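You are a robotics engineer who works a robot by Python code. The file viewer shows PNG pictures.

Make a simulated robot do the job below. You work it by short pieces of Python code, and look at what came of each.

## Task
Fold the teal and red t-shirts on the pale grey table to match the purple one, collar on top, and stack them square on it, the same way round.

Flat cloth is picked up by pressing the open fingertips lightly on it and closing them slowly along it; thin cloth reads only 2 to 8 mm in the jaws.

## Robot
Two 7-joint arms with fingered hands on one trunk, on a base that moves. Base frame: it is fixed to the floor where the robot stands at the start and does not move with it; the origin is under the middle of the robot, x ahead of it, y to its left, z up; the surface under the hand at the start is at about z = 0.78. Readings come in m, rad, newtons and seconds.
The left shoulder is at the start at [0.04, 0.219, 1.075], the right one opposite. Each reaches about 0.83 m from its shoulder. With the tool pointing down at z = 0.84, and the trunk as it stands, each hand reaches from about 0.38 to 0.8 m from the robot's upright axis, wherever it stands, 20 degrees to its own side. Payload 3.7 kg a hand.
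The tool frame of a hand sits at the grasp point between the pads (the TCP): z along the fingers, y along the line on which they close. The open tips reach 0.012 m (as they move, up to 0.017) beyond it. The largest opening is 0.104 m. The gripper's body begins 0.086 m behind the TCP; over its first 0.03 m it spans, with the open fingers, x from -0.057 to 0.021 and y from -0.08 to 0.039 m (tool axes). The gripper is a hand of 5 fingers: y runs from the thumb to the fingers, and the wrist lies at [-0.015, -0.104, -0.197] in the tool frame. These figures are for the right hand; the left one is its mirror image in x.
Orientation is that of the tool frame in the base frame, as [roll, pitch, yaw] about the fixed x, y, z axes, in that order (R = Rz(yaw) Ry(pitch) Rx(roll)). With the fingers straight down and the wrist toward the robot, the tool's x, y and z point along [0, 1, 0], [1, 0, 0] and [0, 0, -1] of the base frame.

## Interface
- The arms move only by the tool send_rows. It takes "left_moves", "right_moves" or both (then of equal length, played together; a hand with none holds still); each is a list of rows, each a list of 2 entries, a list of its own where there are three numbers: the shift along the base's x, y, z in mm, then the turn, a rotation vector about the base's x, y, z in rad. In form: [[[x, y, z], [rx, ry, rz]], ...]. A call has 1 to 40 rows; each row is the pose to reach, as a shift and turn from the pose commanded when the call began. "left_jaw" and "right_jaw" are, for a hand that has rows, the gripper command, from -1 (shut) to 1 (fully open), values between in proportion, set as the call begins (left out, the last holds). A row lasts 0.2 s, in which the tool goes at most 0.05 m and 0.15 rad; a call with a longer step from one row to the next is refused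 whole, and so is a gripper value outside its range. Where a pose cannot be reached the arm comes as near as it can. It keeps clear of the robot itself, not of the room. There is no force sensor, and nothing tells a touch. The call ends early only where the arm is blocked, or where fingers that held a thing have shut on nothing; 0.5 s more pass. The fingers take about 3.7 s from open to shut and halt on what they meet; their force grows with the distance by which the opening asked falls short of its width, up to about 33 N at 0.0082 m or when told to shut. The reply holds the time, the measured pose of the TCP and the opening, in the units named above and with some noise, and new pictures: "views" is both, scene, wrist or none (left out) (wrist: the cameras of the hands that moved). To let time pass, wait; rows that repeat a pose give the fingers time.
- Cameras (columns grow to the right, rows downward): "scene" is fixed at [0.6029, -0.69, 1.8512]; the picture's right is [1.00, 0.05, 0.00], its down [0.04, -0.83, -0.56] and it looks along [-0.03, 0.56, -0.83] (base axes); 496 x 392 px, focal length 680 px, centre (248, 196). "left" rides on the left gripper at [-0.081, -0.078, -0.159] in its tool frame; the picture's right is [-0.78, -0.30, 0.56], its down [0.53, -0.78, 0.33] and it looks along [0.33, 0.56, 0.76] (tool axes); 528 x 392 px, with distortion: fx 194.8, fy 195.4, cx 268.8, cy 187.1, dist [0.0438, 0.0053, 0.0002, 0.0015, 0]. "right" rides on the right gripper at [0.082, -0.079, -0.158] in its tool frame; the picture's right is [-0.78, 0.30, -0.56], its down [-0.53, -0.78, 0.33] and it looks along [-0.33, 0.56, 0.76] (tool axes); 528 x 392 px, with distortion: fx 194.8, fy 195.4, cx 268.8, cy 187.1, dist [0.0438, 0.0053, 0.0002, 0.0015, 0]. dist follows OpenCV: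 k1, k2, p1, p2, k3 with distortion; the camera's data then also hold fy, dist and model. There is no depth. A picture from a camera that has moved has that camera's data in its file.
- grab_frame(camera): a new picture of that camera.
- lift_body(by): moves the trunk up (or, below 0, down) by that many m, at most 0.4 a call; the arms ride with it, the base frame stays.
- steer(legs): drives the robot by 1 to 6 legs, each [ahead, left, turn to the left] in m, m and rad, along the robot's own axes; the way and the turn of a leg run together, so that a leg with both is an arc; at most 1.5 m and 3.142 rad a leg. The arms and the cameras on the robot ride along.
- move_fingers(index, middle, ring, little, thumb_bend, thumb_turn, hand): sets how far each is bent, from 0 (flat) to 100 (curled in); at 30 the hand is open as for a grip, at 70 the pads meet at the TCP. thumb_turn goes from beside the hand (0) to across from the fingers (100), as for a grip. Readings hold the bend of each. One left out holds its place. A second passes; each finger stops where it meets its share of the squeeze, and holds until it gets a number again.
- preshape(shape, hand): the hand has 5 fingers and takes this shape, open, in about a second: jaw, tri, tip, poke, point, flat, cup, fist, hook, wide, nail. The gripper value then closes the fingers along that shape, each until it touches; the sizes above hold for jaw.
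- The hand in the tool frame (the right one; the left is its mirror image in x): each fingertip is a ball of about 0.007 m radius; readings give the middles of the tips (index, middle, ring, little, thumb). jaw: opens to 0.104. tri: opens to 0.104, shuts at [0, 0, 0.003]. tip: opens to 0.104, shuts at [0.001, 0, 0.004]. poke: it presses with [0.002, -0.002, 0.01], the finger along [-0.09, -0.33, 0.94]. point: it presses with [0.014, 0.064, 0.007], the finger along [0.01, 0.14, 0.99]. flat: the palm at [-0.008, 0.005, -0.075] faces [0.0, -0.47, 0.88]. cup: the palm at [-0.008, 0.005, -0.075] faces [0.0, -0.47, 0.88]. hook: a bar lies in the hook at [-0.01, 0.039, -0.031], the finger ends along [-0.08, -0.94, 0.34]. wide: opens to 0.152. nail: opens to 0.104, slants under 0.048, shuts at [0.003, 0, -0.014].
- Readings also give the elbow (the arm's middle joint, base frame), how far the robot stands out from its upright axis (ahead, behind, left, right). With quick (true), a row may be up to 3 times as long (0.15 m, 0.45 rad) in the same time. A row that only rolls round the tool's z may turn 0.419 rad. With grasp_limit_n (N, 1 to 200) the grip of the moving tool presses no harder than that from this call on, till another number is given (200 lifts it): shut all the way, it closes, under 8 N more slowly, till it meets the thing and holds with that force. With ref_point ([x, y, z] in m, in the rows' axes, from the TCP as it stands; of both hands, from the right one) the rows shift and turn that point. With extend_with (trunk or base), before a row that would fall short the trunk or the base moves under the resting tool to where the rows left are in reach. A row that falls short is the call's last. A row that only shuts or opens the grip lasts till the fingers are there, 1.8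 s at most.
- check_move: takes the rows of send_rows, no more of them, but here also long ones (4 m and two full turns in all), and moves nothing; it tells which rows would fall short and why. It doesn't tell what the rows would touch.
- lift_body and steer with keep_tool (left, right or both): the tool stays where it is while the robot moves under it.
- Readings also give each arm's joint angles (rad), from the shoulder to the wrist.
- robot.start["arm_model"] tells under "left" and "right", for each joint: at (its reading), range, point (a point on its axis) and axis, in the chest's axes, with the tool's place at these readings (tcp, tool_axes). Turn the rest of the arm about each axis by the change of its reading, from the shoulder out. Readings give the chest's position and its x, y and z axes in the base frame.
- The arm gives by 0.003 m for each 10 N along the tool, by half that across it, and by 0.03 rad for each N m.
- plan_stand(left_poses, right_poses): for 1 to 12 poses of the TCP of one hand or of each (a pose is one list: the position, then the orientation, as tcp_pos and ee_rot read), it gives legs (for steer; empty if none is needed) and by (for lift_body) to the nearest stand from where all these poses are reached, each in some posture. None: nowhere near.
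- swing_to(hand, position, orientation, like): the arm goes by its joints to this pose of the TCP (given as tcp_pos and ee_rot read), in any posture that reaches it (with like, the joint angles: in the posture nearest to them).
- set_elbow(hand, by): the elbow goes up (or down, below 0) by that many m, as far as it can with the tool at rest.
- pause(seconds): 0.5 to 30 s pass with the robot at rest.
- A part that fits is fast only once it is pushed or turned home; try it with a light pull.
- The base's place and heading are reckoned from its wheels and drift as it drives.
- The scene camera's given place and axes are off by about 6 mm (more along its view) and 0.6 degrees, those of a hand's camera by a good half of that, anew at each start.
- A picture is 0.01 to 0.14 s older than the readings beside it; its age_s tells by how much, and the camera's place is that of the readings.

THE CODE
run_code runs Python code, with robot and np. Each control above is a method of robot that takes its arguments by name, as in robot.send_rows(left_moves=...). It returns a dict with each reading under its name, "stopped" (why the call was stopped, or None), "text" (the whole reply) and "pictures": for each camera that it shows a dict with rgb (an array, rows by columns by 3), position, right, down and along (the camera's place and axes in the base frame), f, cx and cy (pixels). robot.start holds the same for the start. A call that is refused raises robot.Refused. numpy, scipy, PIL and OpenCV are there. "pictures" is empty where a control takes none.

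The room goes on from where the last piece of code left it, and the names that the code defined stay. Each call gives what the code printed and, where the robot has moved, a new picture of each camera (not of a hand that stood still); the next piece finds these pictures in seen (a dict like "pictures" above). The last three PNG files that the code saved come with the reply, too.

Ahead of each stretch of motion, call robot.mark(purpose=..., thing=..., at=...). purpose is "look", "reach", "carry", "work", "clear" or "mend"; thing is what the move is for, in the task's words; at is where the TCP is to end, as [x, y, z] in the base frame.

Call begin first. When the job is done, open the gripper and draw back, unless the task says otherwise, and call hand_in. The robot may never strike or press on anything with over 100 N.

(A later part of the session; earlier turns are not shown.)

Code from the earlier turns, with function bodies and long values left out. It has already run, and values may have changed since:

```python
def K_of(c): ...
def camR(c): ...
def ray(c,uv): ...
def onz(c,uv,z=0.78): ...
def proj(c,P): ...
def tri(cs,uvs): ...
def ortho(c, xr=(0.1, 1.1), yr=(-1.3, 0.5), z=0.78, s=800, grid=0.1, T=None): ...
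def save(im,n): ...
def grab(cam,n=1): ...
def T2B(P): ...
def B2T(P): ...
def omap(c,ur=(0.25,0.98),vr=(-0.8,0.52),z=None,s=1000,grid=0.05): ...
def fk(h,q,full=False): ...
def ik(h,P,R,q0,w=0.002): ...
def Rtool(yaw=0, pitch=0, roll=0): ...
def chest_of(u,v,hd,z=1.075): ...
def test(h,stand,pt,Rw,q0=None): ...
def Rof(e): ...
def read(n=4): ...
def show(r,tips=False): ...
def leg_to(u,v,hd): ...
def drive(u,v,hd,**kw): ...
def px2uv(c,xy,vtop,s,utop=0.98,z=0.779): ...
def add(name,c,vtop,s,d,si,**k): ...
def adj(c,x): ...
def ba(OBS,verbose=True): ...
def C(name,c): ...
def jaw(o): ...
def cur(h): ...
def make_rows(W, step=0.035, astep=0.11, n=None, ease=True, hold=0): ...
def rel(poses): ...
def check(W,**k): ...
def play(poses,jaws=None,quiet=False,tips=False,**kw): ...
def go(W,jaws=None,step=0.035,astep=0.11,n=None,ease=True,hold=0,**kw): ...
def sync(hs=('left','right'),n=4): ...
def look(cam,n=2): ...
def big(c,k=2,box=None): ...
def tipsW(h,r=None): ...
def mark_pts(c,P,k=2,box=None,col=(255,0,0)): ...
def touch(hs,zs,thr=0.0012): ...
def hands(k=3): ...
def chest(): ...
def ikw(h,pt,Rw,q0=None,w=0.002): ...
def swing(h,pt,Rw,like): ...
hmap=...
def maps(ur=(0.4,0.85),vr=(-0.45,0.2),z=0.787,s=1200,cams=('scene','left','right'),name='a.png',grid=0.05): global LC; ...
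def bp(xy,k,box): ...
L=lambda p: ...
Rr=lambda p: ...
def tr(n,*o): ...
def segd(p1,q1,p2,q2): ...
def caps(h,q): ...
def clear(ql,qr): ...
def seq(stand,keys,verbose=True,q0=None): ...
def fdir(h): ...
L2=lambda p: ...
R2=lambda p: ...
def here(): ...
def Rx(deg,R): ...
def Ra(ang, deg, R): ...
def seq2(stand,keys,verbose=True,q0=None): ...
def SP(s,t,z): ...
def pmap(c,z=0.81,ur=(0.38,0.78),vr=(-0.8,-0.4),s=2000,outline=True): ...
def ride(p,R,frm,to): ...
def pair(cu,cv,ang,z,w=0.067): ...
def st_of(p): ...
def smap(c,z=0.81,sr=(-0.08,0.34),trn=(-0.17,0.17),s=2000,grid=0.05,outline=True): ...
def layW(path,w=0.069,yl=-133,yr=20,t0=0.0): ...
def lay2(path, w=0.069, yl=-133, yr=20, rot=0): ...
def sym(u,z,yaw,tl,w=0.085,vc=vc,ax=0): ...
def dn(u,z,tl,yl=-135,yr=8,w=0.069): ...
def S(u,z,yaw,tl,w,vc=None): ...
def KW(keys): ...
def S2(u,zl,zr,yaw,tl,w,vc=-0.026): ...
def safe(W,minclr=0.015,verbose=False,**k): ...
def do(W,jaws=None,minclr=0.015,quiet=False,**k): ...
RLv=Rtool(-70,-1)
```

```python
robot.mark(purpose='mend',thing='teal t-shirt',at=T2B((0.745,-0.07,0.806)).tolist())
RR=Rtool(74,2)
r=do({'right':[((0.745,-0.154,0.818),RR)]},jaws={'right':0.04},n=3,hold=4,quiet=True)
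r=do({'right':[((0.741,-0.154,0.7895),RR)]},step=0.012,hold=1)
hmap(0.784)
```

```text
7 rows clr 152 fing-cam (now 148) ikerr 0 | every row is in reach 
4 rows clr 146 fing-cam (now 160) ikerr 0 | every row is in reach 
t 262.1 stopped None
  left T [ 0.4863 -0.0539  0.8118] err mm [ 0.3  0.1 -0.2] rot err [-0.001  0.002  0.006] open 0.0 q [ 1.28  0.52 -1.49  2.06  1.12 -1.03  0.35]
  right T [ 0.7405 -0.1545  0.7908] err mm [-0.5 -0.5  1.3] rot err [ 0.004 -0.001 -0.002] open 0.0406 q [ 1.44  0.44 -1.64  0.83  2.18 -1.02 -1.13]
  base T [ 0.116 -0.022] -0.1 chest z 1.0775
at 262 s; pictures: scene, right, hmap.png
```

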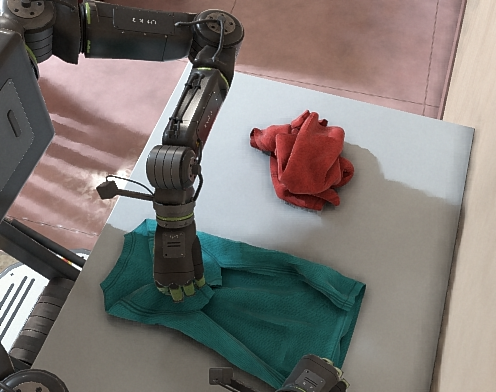

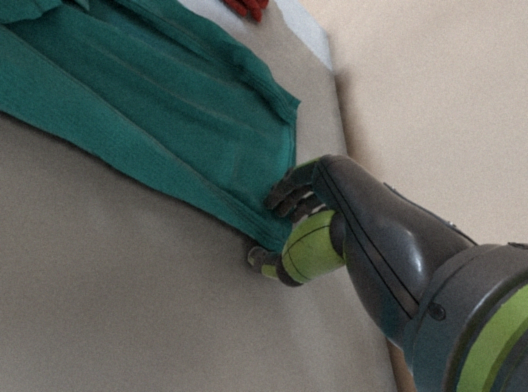

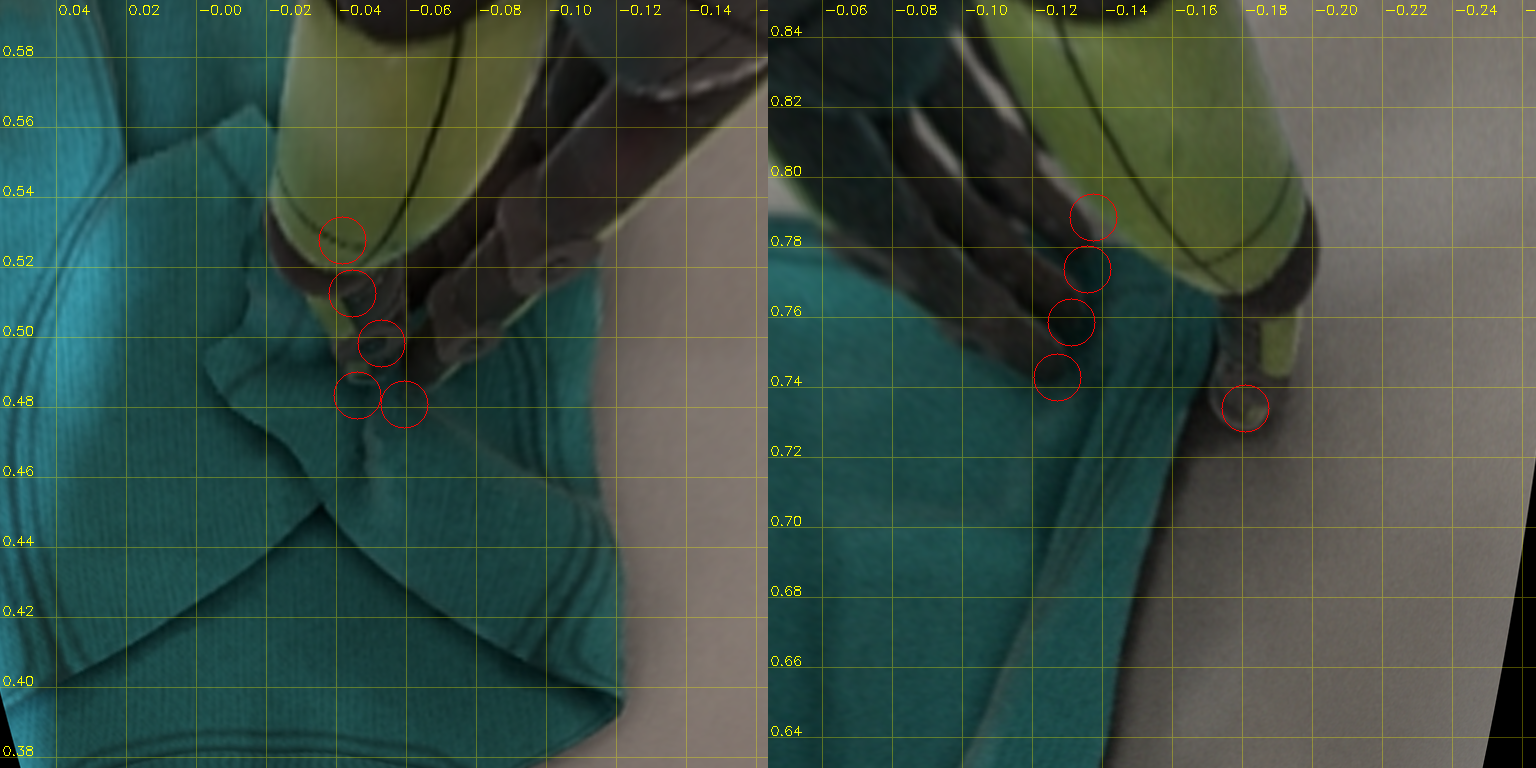

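```python
r=go({'right':[((0.737,-0.168,0.7912),RR)]},jaws={'right':0.0},n=7,hold=3,ease=False,quiet=True)
r=do({'right':[((0.74,-0.155,0.82),Ra(0,4,Rtool(72,-3)))]},step=0.012)
hands()
```

```text
4 rows clr 142 fing-cam (now 154) ikerr 0 | every row is in reach 
t 265.9 stopped None
  left T [ 0.4864 -0.0537  0.8118] err mm [ 0.4  0.3 -0.2] rot err [-0.001  0.003  0.006] open 0.0 q [ 1.28  0.52 -1.49  2.06  1.12 -1.03  0.35]
  right T [ 0.7386 -0.1555  0.8194] err mm [-1.4 -0.5 -0.6] rot err [-0.002  0.002 -0.001] open 0.0 q [ 1.53  0.49 -1.69  0.99  2.06 -0.97 -0.94]
  base T [ 0.116 -0.022] -0.1 chest z 1.0774
at 266 s; pictures: scene, right, hands.png
```

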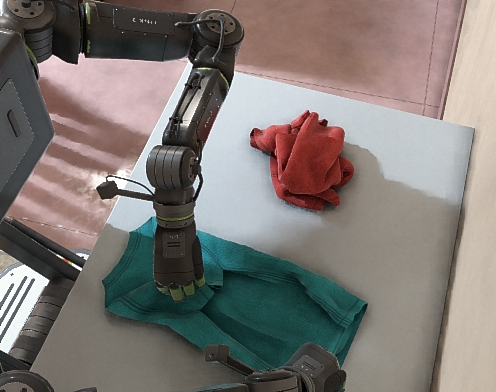

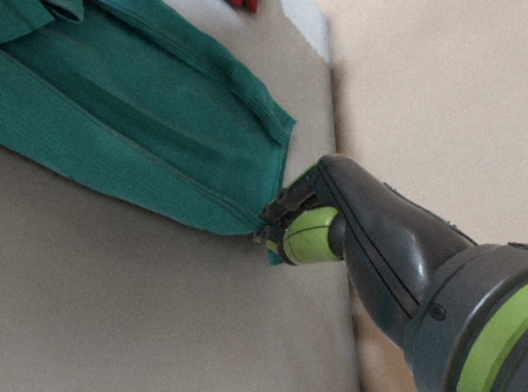

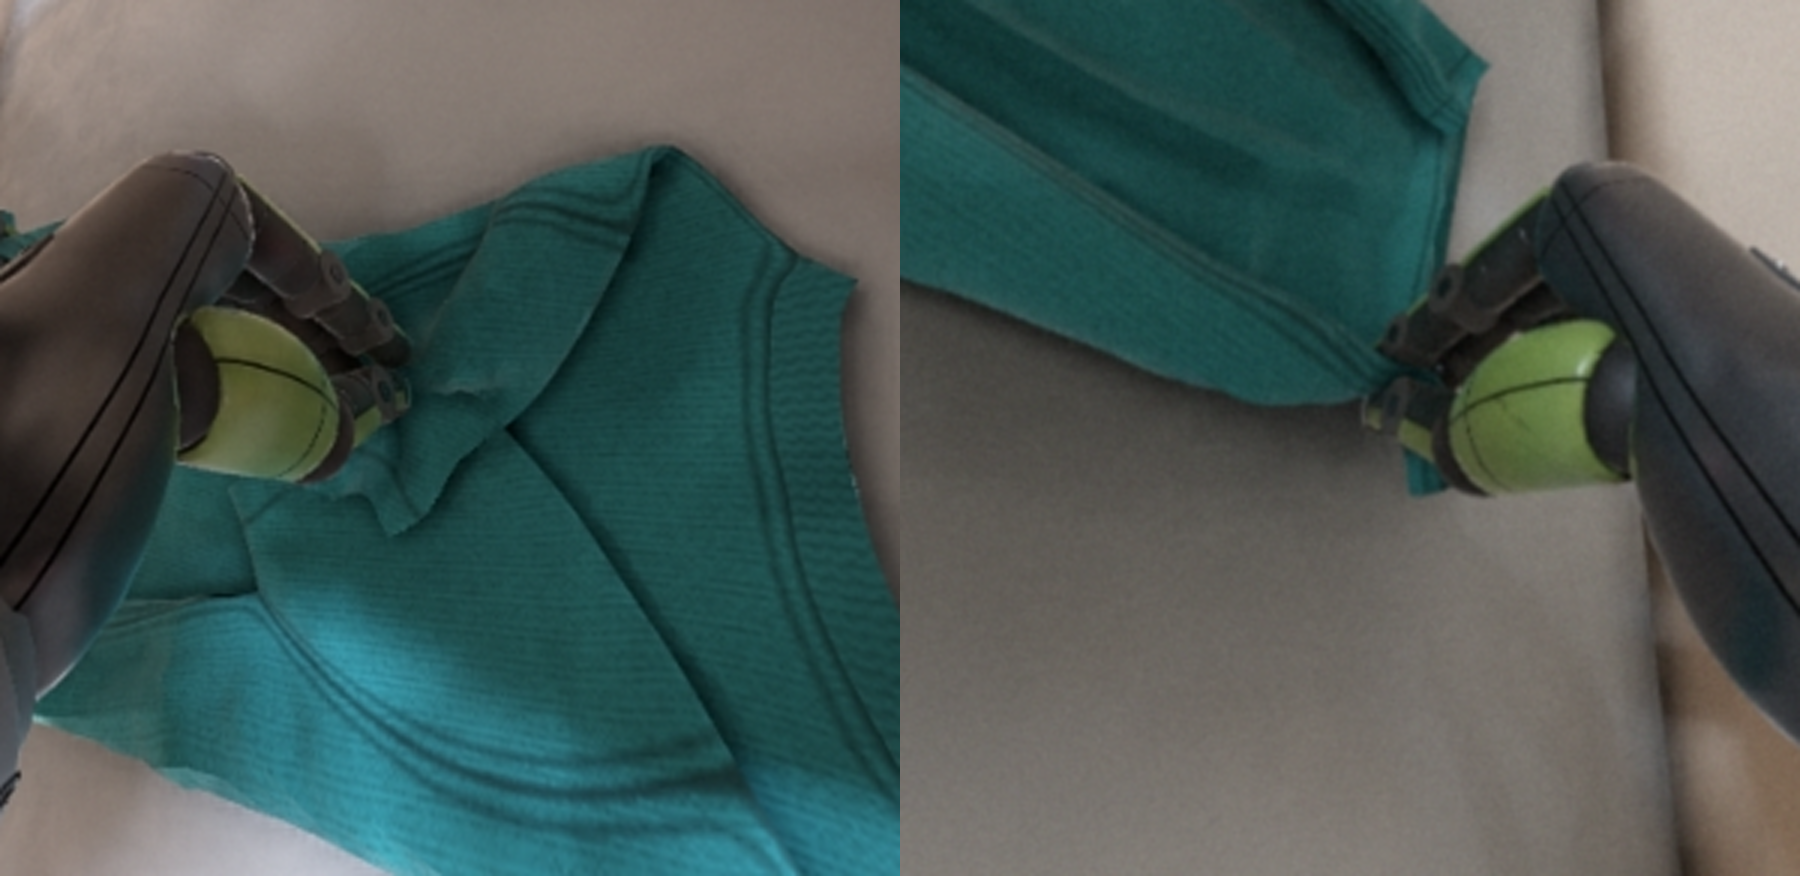

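```python
maps((0.32,0.88),(-0.25,0.2),z=0.785,s=1300)
```

```text
at 266 s; pictures: a.png
```

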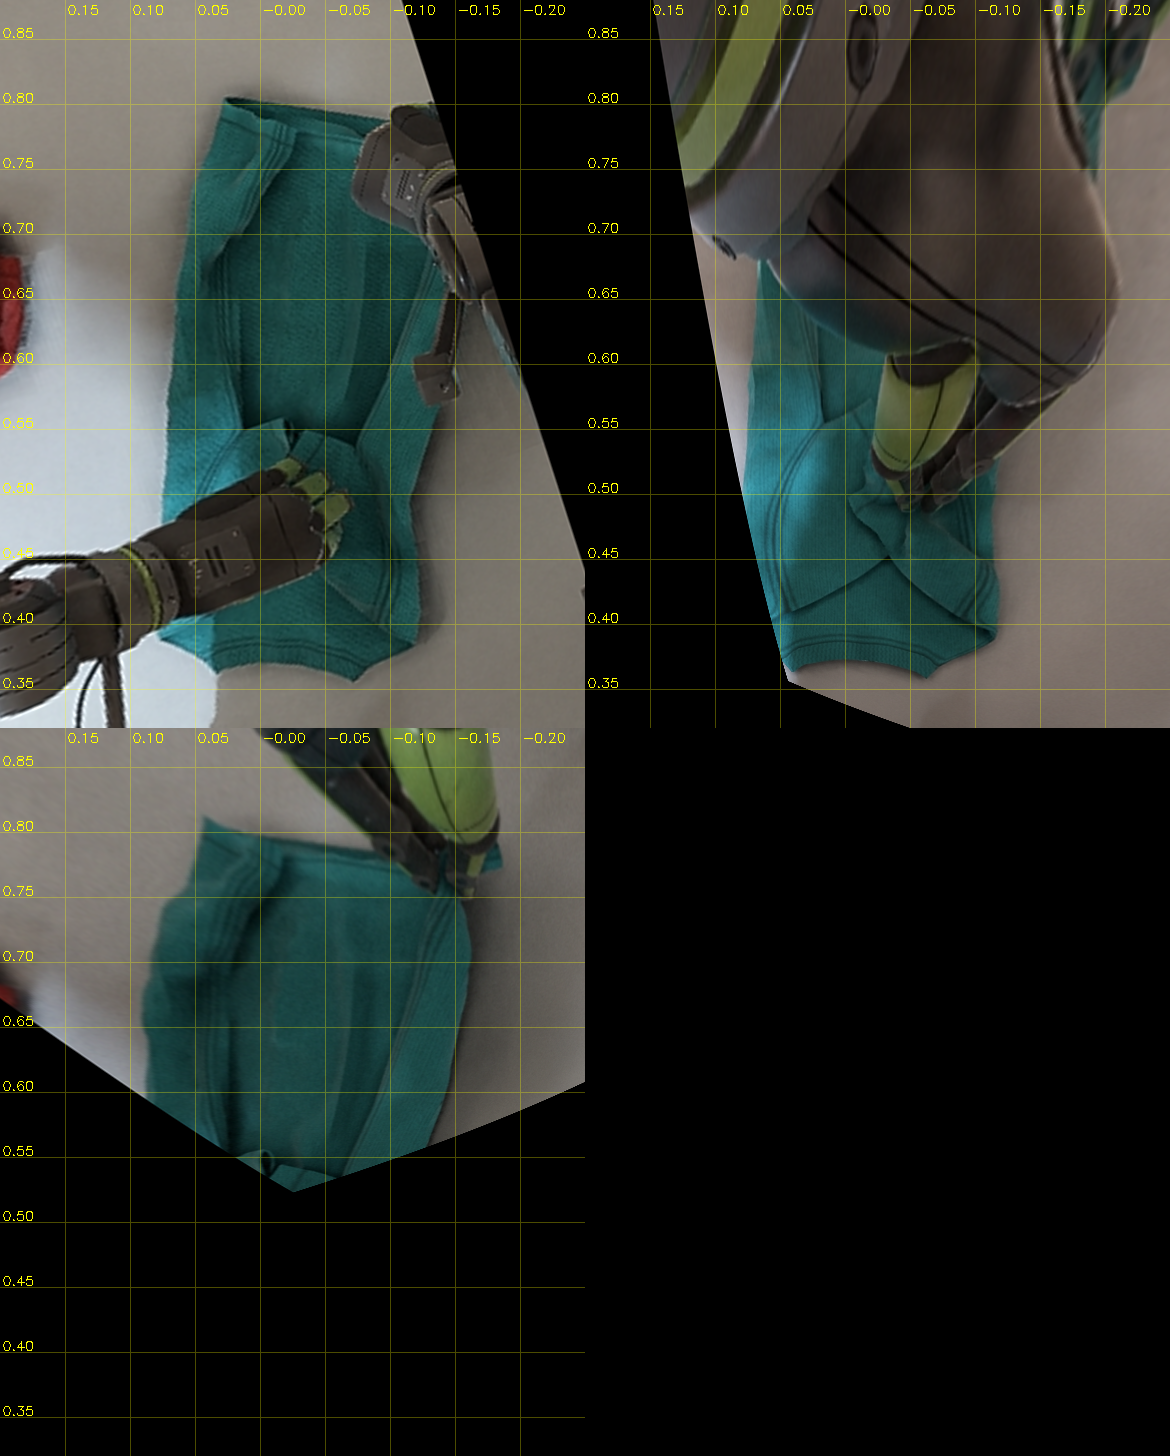

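```python
W={'right':[((0.742,-0.13,0.826),Ra(0,6,Rtool(70,-9))),((0.745,-0.108,0.818),Ra(0,9,Rtool(68,-16))),((0.747,-0.092,0.805),Ra(0,11,Rtool(66,-22)))],
   'left':[((0.487,-0.05,0.813),RLv),((0.488,-0.045,0.81),RLv),((0.489,-0.040,0.802),RLv)]}
r=do(W,step=0.012,astep=0.08)
```

```text
8 rows clr 82 palm-cam (now 140) ikerr 0 | every row is in reach 
t 268.0 stopped None
  left T [ 0.4894 -0.04    0.8026] err mm [0.4 0.  0.6] rot err [-0.003  0.002  0.004] open 0.0 q [ 1.26  0.56 -1.5   2.06  1.12 -1.    0.31]
  right T [ 0.7461 -0.0916  0.8045] err mm [-0.9  0.4 -0.5] rot err [ 0.001 -0.002  0.001] open 0.0 q [ 1.62  0.19 -1.92  0.91  1.82 -0.95 -0.5 ]
  base T [ 0.116 -0.022] -0.1 chest z 1.0792
at 268 s; pictures: scene, right, left
```

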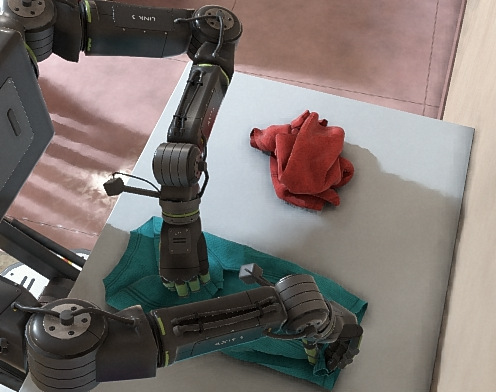

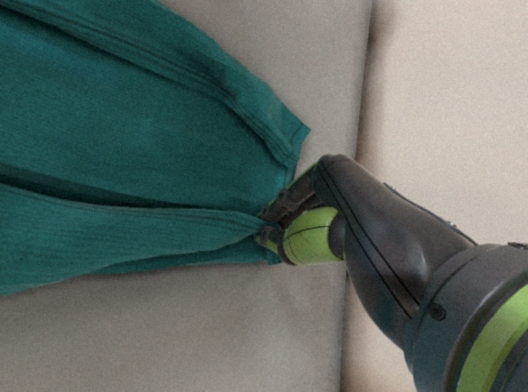

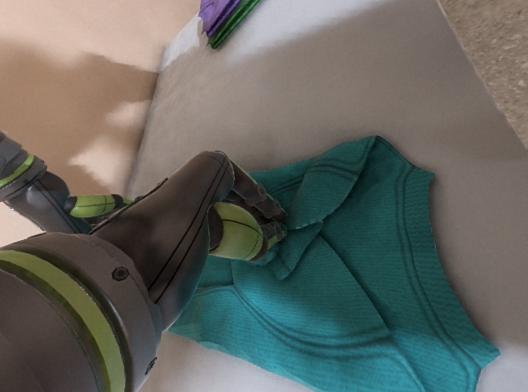

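```python
maps((0.32,0.88),(-0.25,0.2),z=0.785,s=1300)
hands()
```

```text
at 268 s; pictures: a.png, hands.png
```

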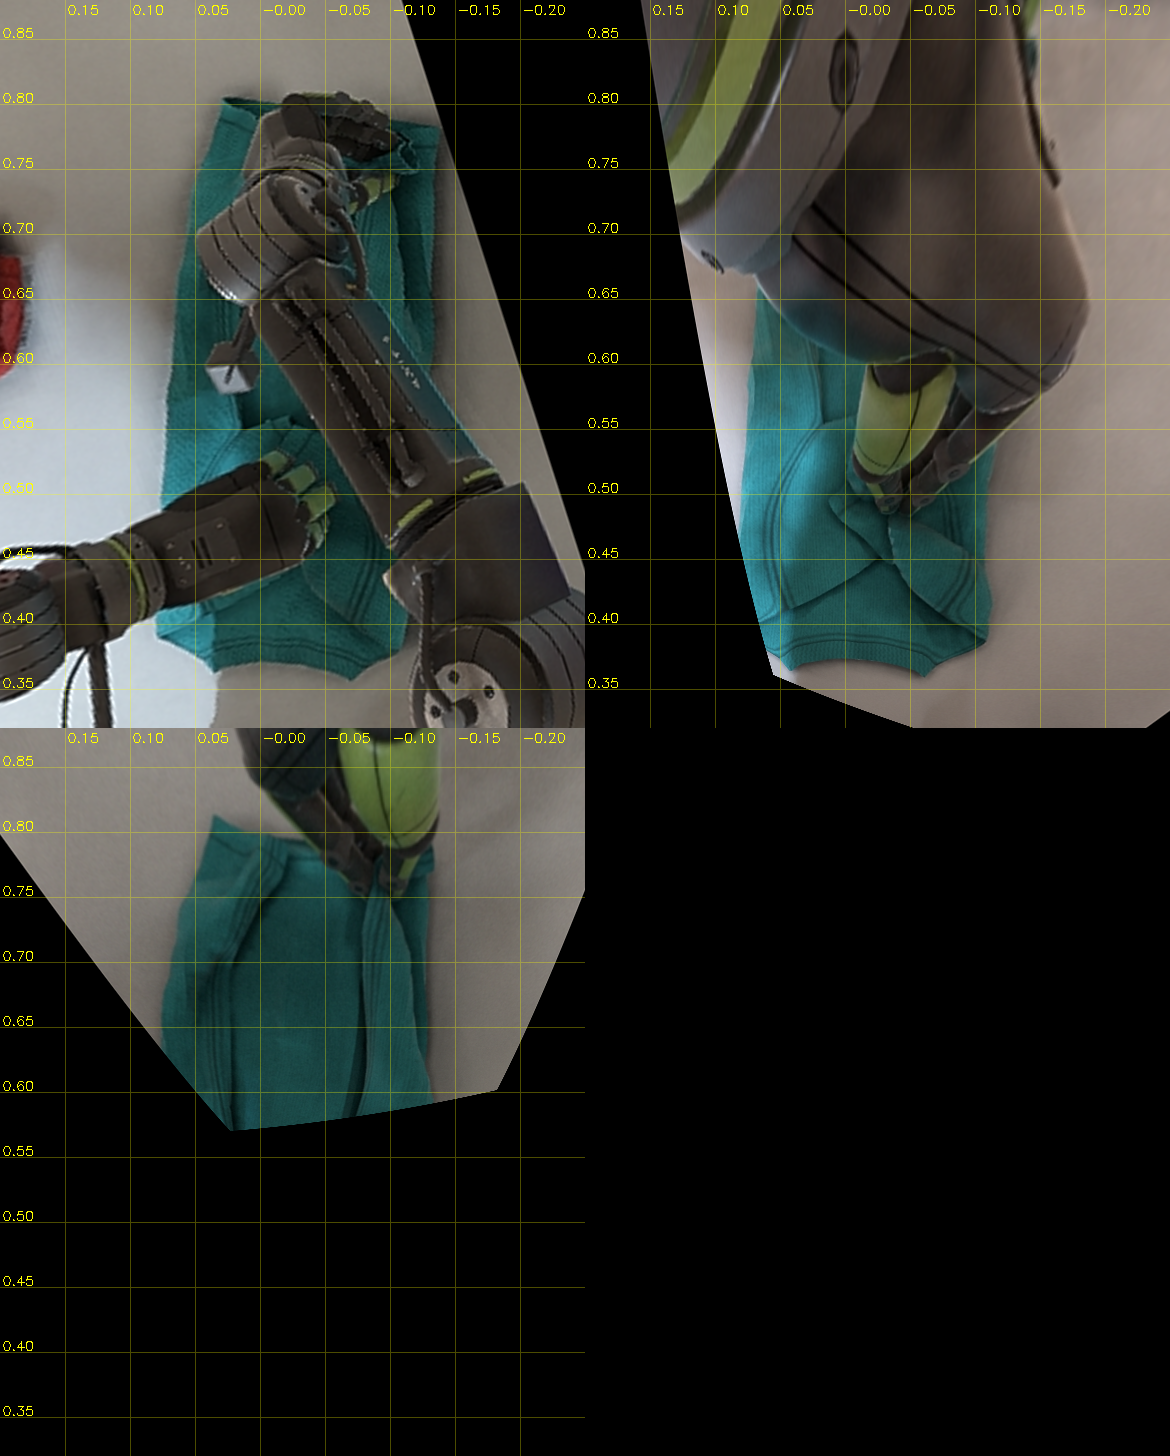

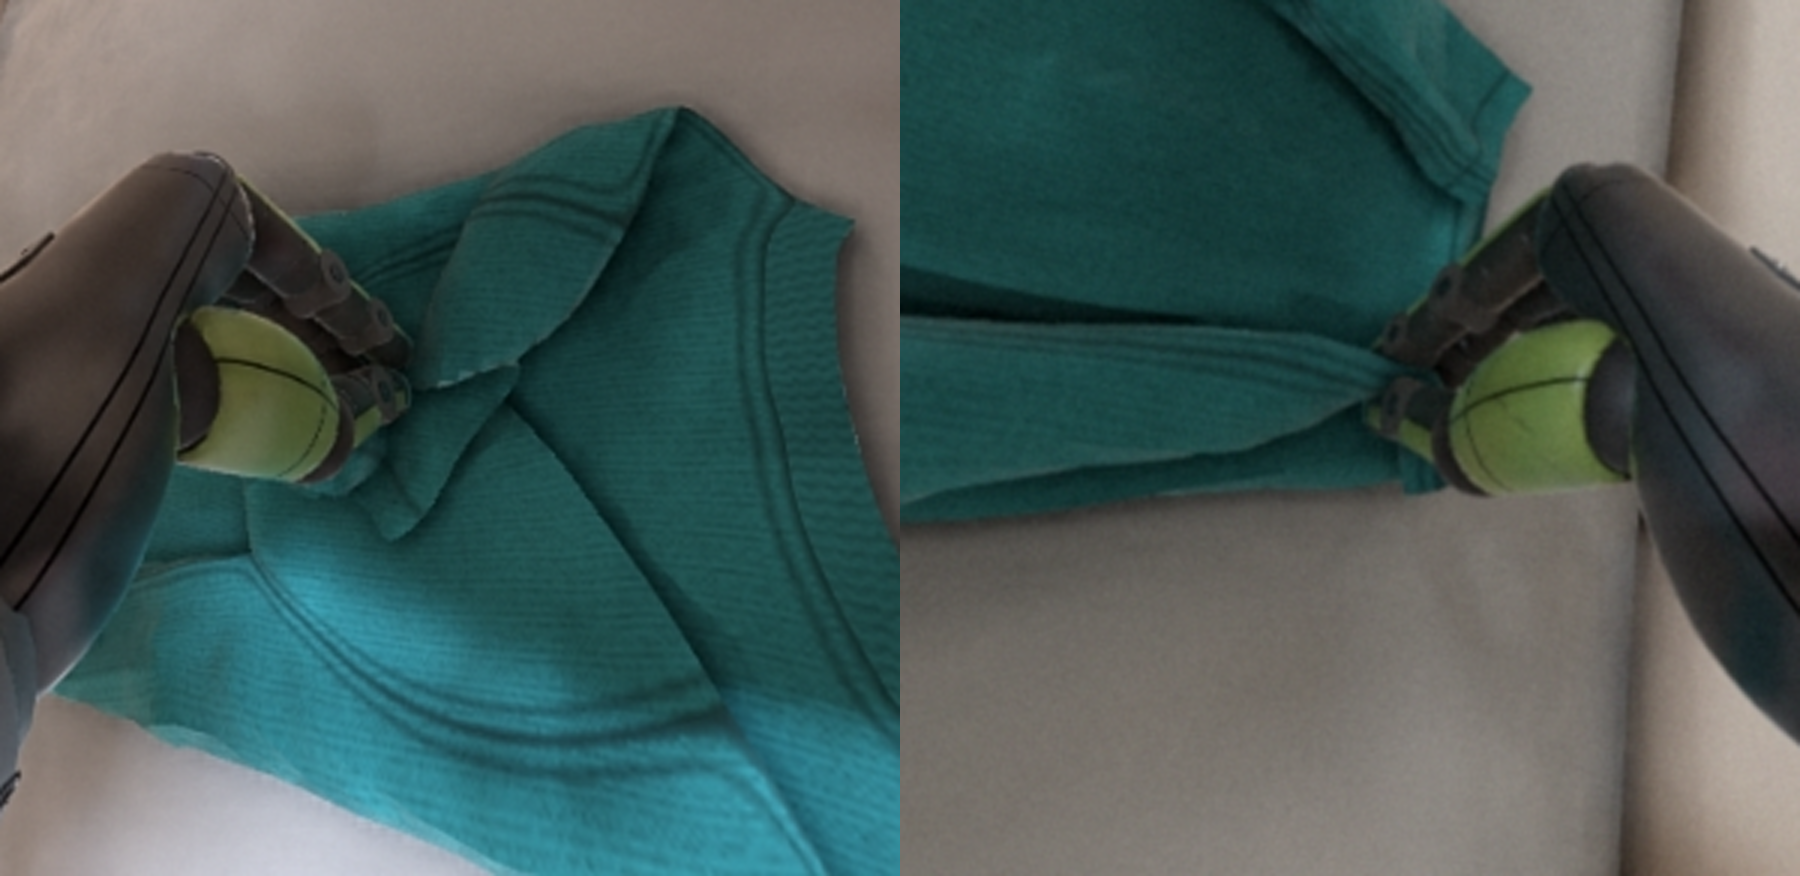

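```python
Rr2=Ra(0,11,Rtool(66,-22))
r=do({'right':[((0.748,-0.078,0.803),Rr2)]},n=2,quiet=True)
r=go({'right':[((0.75,-0.064,0.802),Rr2)],'left':[((0.489,-0.032,0.802),RLv)]},jaws={'left':0.036,'right':0.036},n=4,hold=1,ease=False,quiet=True)
robot.mark(purpose='reach',thing='teal t-shirt',at=T2B((0.415,0.065,0.79)).tolist())
W={'right':[((0.748,-0.056,0.83),Ra(0,11,Rtool(66,-18))),((0.62,-0.10,0.875),Ra(0,5,Rtool(72,-6))),((0.44,-0.105,0.865),Rtool(80,2))],
   'left':[((0.488,-0.026,0.83),RLv),((0.455,0.04,0.87),Rtool(-76,1)),((0.44,0.07,0.865),Rtool(-82,2))]}
r=do(W,step=0.035)
```

```text
2 rows clr 78 palm-cam (now 80) ikerr 0 | every row is in reach 
13 rows clr 75 palm-cam (now 76) ikerr 0 | every row is in reach 
t 274.6 stopped None
  left T [0.441  0.0694 0.8649] err mm [ 1.  -0.6 -0.1] rot err [0.003 0.    0.001] open 0.0363 q [ 1.33  1.   -1.37  2.31  1.58 -0.99 -0.18]
  right T [ 0.4392 -0.1061  0.8654] err mm [-0.8 -1.1  0.4] rot err [-0.001 -0.003 -0.001] open 0.0366 q [ 1.85  0.96 -1.96  2.33  1.64 -0.67 -0.1 ]
  base T [ 0.116 -0.022] -0.1 chest z 1.0772
at 275 s; pictures: scene, right, left
```

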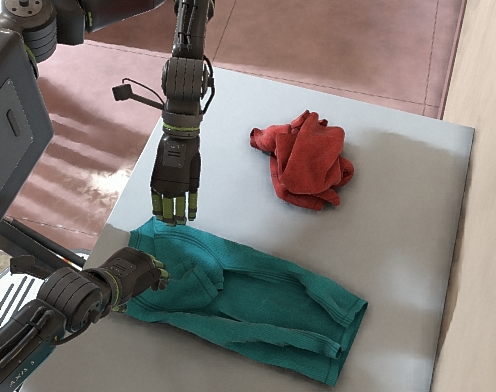

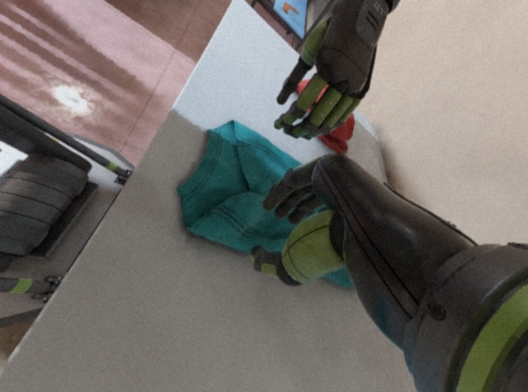

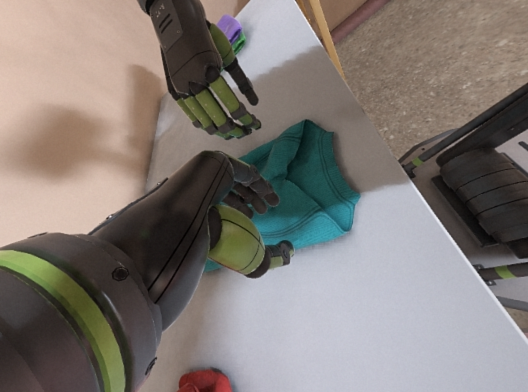

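```python
maps((0.32,0.88),(-0.25,0.2),z=0.787,s=1300)
hmap(0.788)
save(big(LC['scene'],3,(80,200,400,392)),'s.png')
```

```text
at 275 s; pictures: a.png, hmap.png, s.png
```

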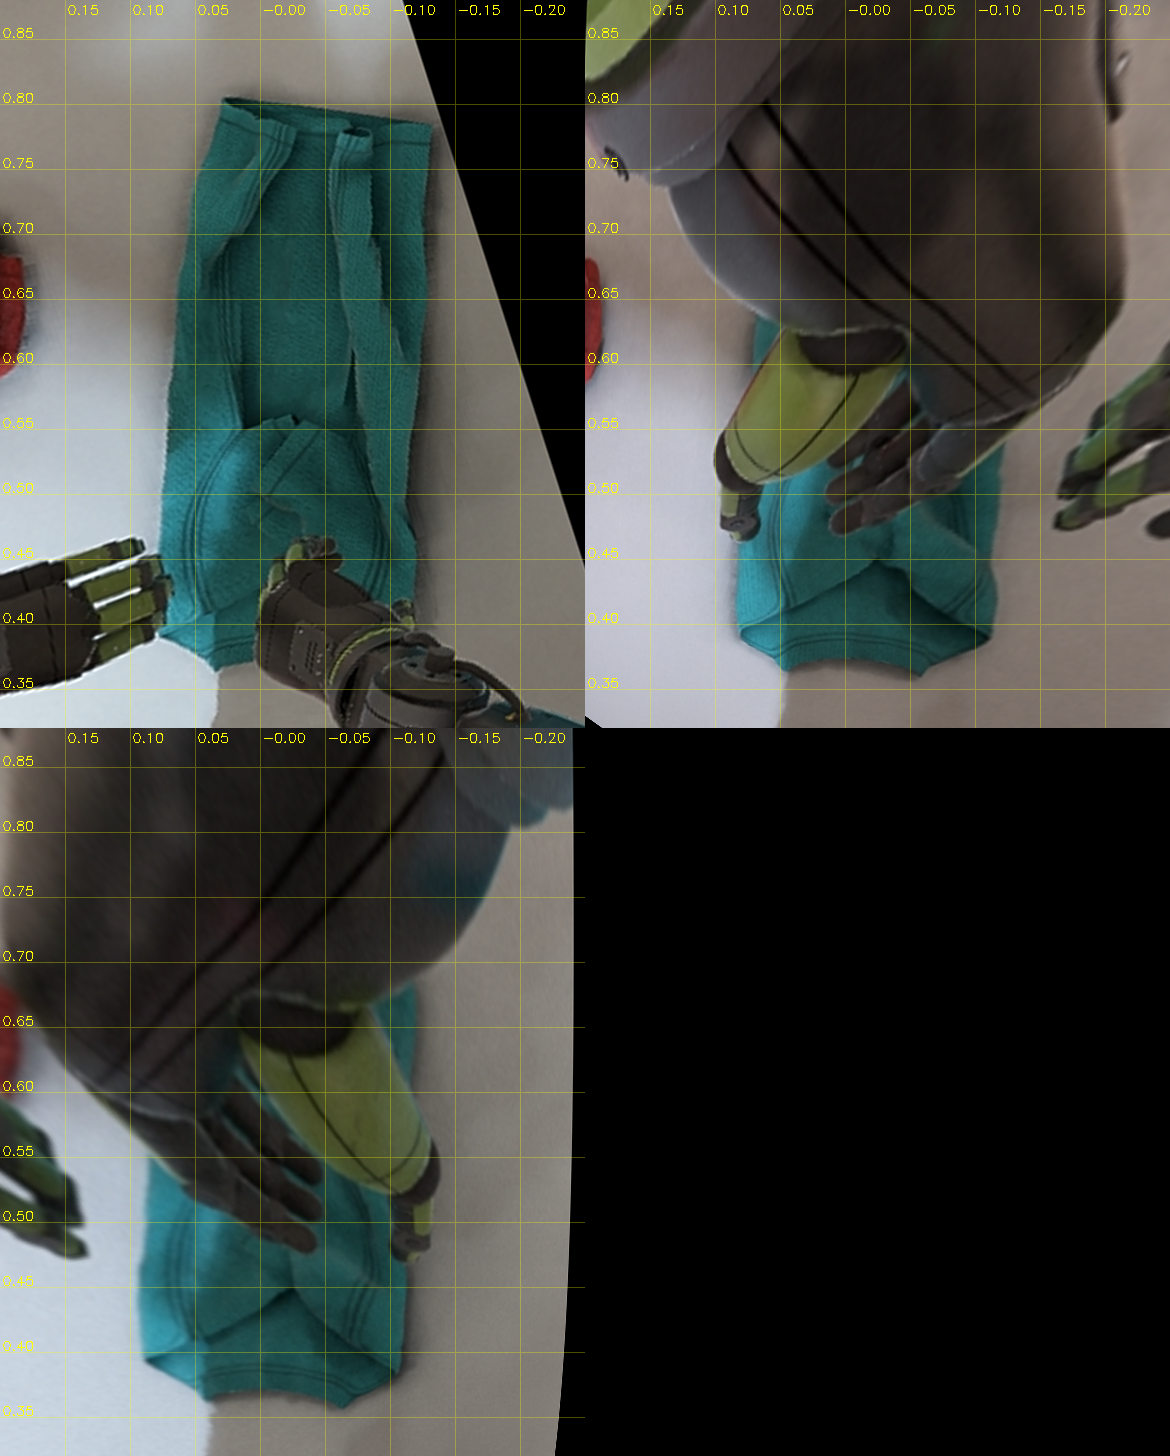

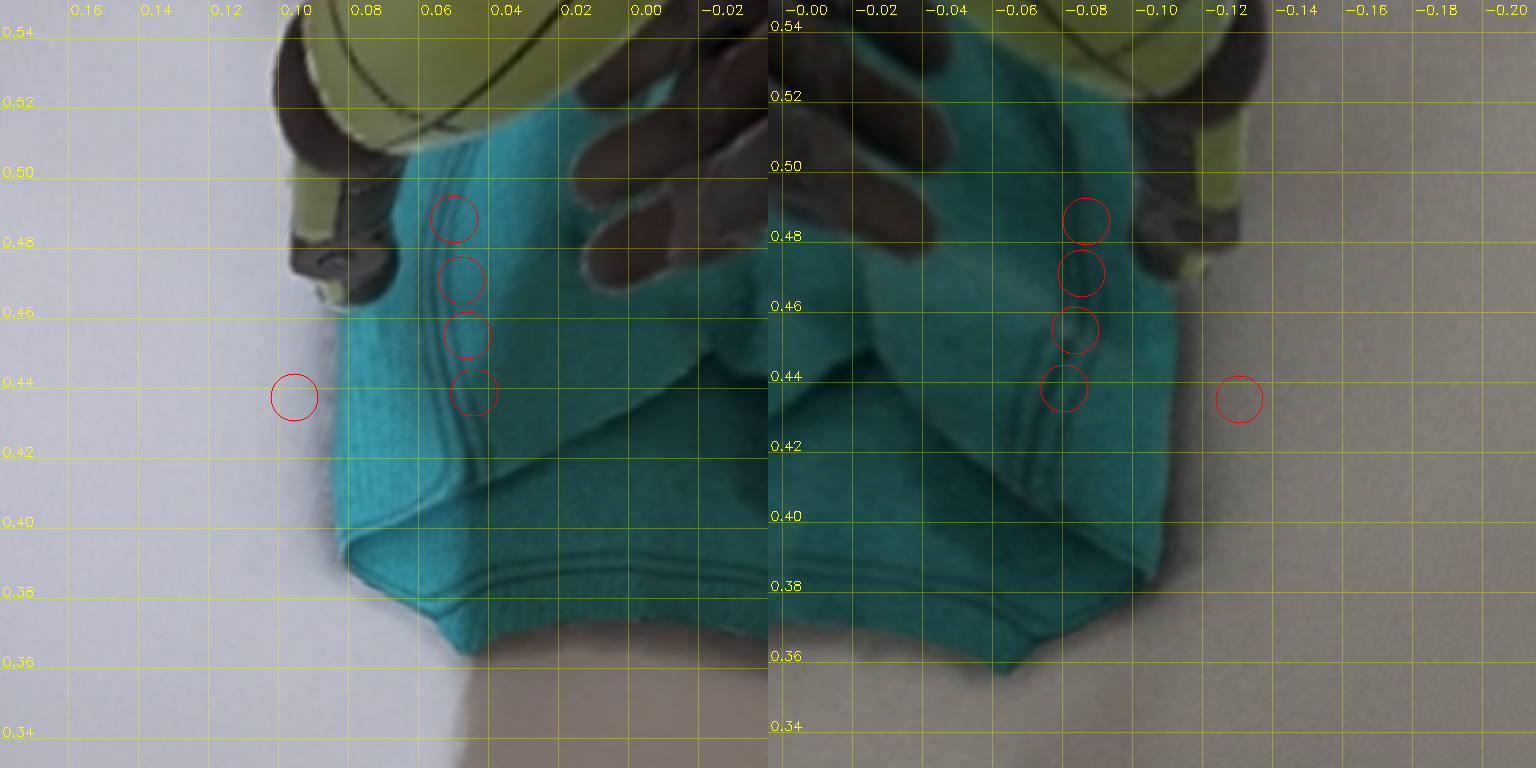

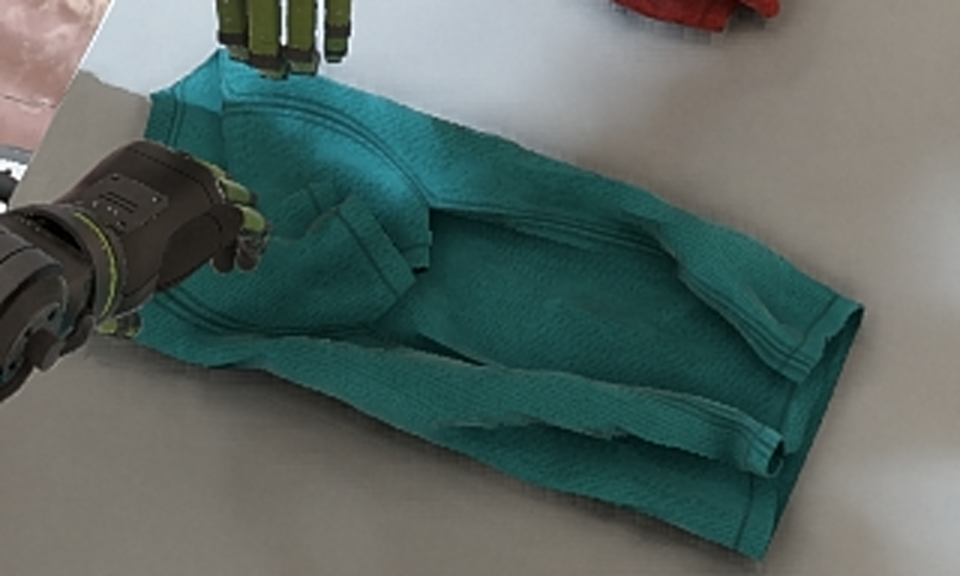

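```python
RL=Rtool(-103,4); RR=Rtool(100,4)
r=do({'left':[((0.418,0.069,0.82),RL),((0.416,0.069,0.798),RL)],'right':[((0.416,-0.096,0.82),RR),((0.413,-0.096,0.799),RR)]},jaws={'left':0.038,'right':0.038},step=0.018,astep=0.12,quiet=True)
r=go({'left':[((0.416,0.069,0.788),RL)],'right':[((0.413,-0.096,0.789),RR)]},n=2,hold=1)
hmap(0.785)
```

```text
6 rows clr 59 fing-fing (now 75) ikerr 0 | every row is in reach 
t 277.1 stopped None
  left T [0.4161 0.068  0.7916] err mm [ 0.1 -1.   3.6] rot err [-0.    -0.002  0.002] open 0.0386 q [ 1.16  0.96 -1.45  2.18  1.71 -0.95 -0.74]
  right T [ 0.4124 -0.0963  0.7926] err mm [-0.6 -0.3  3.6] rot err [-0. -0. -0.] open 0.0389 q [ 1.61  0.89 -1.98  2.21  1.8  -0.62 -0.67]
  base T [ 0.116 -0.022] -0.1 chest z 1.078
at 277 s; pictures: scene, right, left, hmap.png
```

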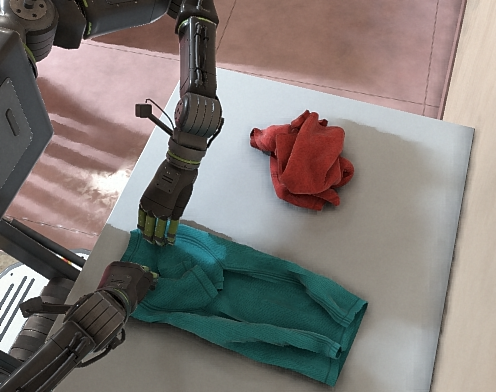

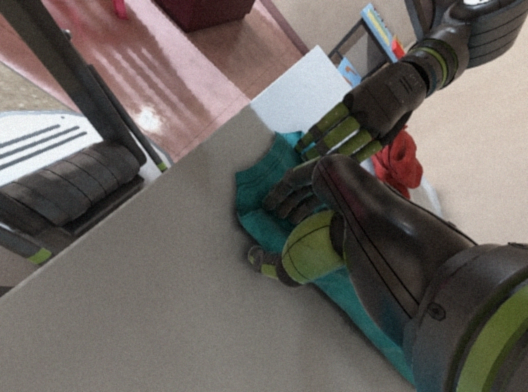

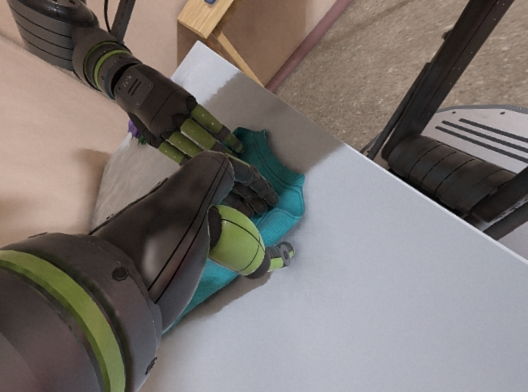

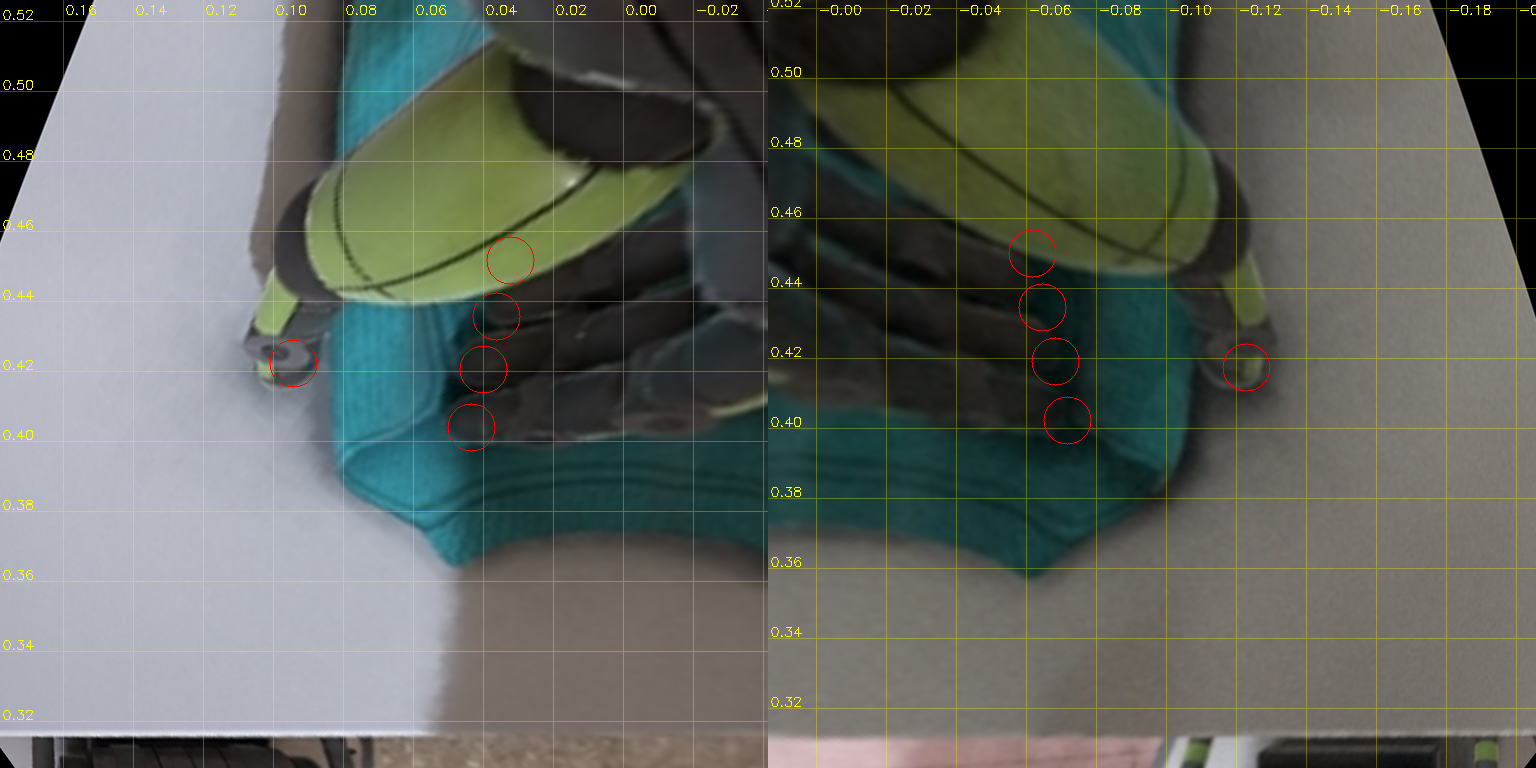

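```python
r=go({'left':[((0.415,0.063,0.7885),RL)],'right':[((0.412,-0.090,0.7895),RR)]},jaws={'left':0.0,'right':0.0},n=6,hold=2,ease=False,quiet=True)
robot.mark(purpose='work',thing='teal t-shirt',at=T2B((0.765,0.025,0.825)).tolist())
r=do({'left':[((0.424,0.060,0.838),Rtool(-98,2))],'right':[((0.42,-0.089,0.838),Rtool(95,2))]},step=0.014)
hands()
```

```text
5 rows clr 40 fing-fing (now 47) ikerr 0 | every row is in reach 
t 281.2 stopped None
  left T [0.4248 0.0597 0.8385] err mm [ 0.8 -0.3  0.5] rot err [-0.001  0.002 -0.002] open 0.0 q [ 1.26  0.94 -1.39  2.23  1.71 -1.02 -0.52]
  right T [ 0.4197 -0.0896  0.8383] err mm [-0.3 -0.6  0.3] rot err [-0.    -0.002 -0.002] open 0.0 q [ 1.76  0.88 -1.96  2.27  1.78 -0.66 -0.44]
  base T [ 0.116 -0.022] -0.1 chest z 1.0771
at 281 s; pictures: scene, right, left, hands.png
```

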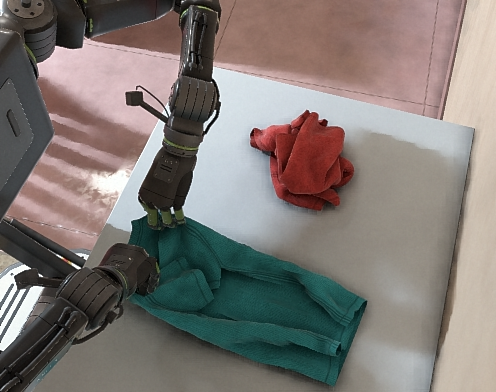

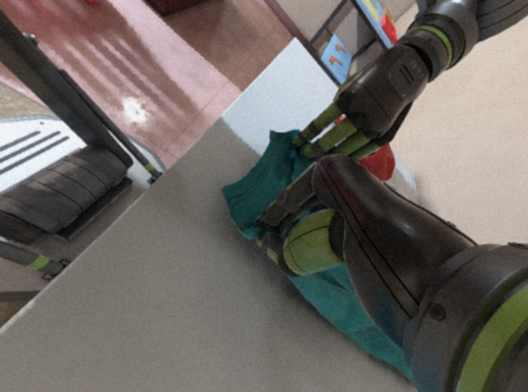

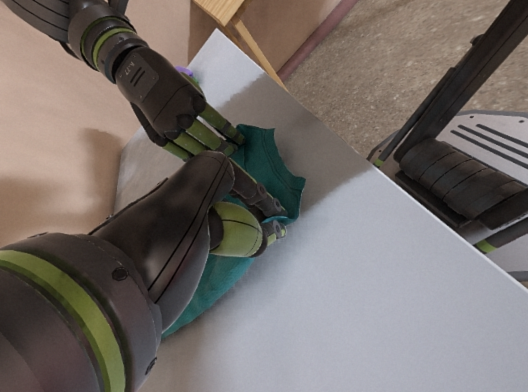

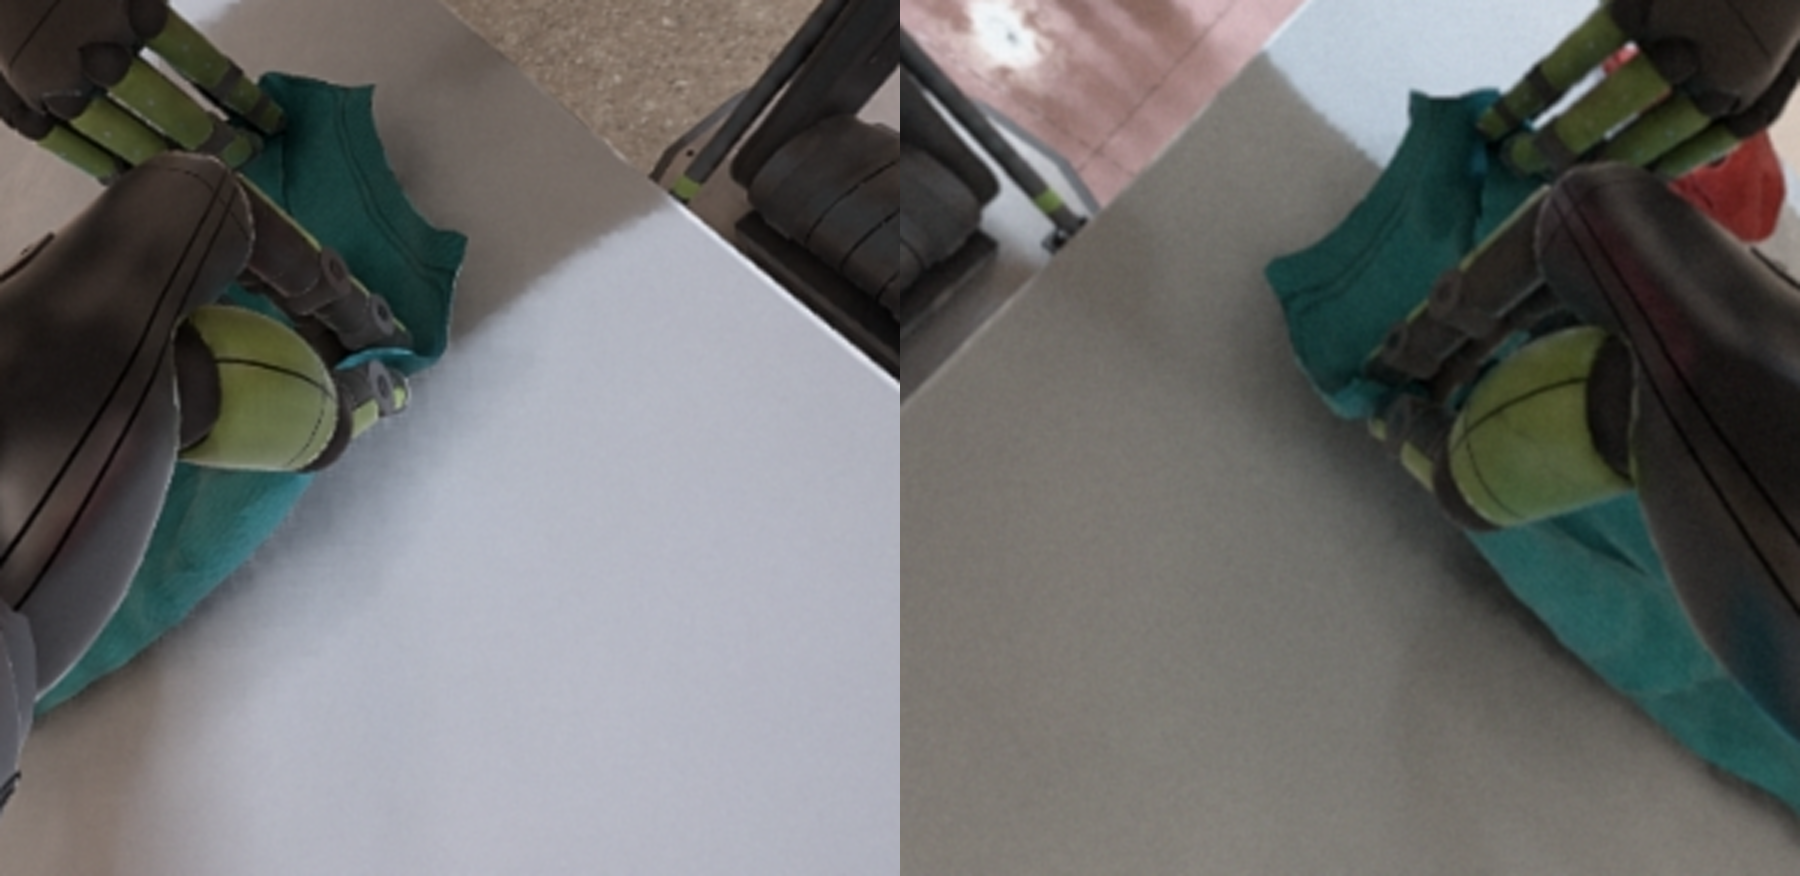

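```python
kk=[sym(0.455,0.88,85,-4,0.074,-0.017,-2),sym(0.52,0.925,64,-10,0.074,-0.024,-3),sym(0.60,0.938,46,-14,0.074,-0.032,-4),sym(0.675,0.915,34,-17,0.075,-0.039,-5),sym(0.725,0.872,29,-18,0.076,-0.043,-5)]
r=do(KW(kk),step=0.025,astep=0.10)
```

```text
20 rows clr 29 cam-cam (now 41) ikerr 0 | every row is in reach 
t 286.3 stopped None
  left T [0.7324 0.0333 0.872 ] err mm [0.8 0.6 0. ] rot err [-0.004 -0.001 -0.002] open 0.0 q [ 1.54  0.25 -1.47  0.88  1.62 -1.24  0.07]
  right T [ 0.7182 -0.1193  0.8715] err mm [-0.1 -0.6 -0.5] rot err [ 0.001 -0.003 -0.   ] open 0.0 q [ 1.8   0.38 -2.01  1.12  1.97 -0.96  0.27]
  base T [ 0.116 -0.022] -0.1 chest z 1.0803
at 286 s; pictures: scene, right, left
```

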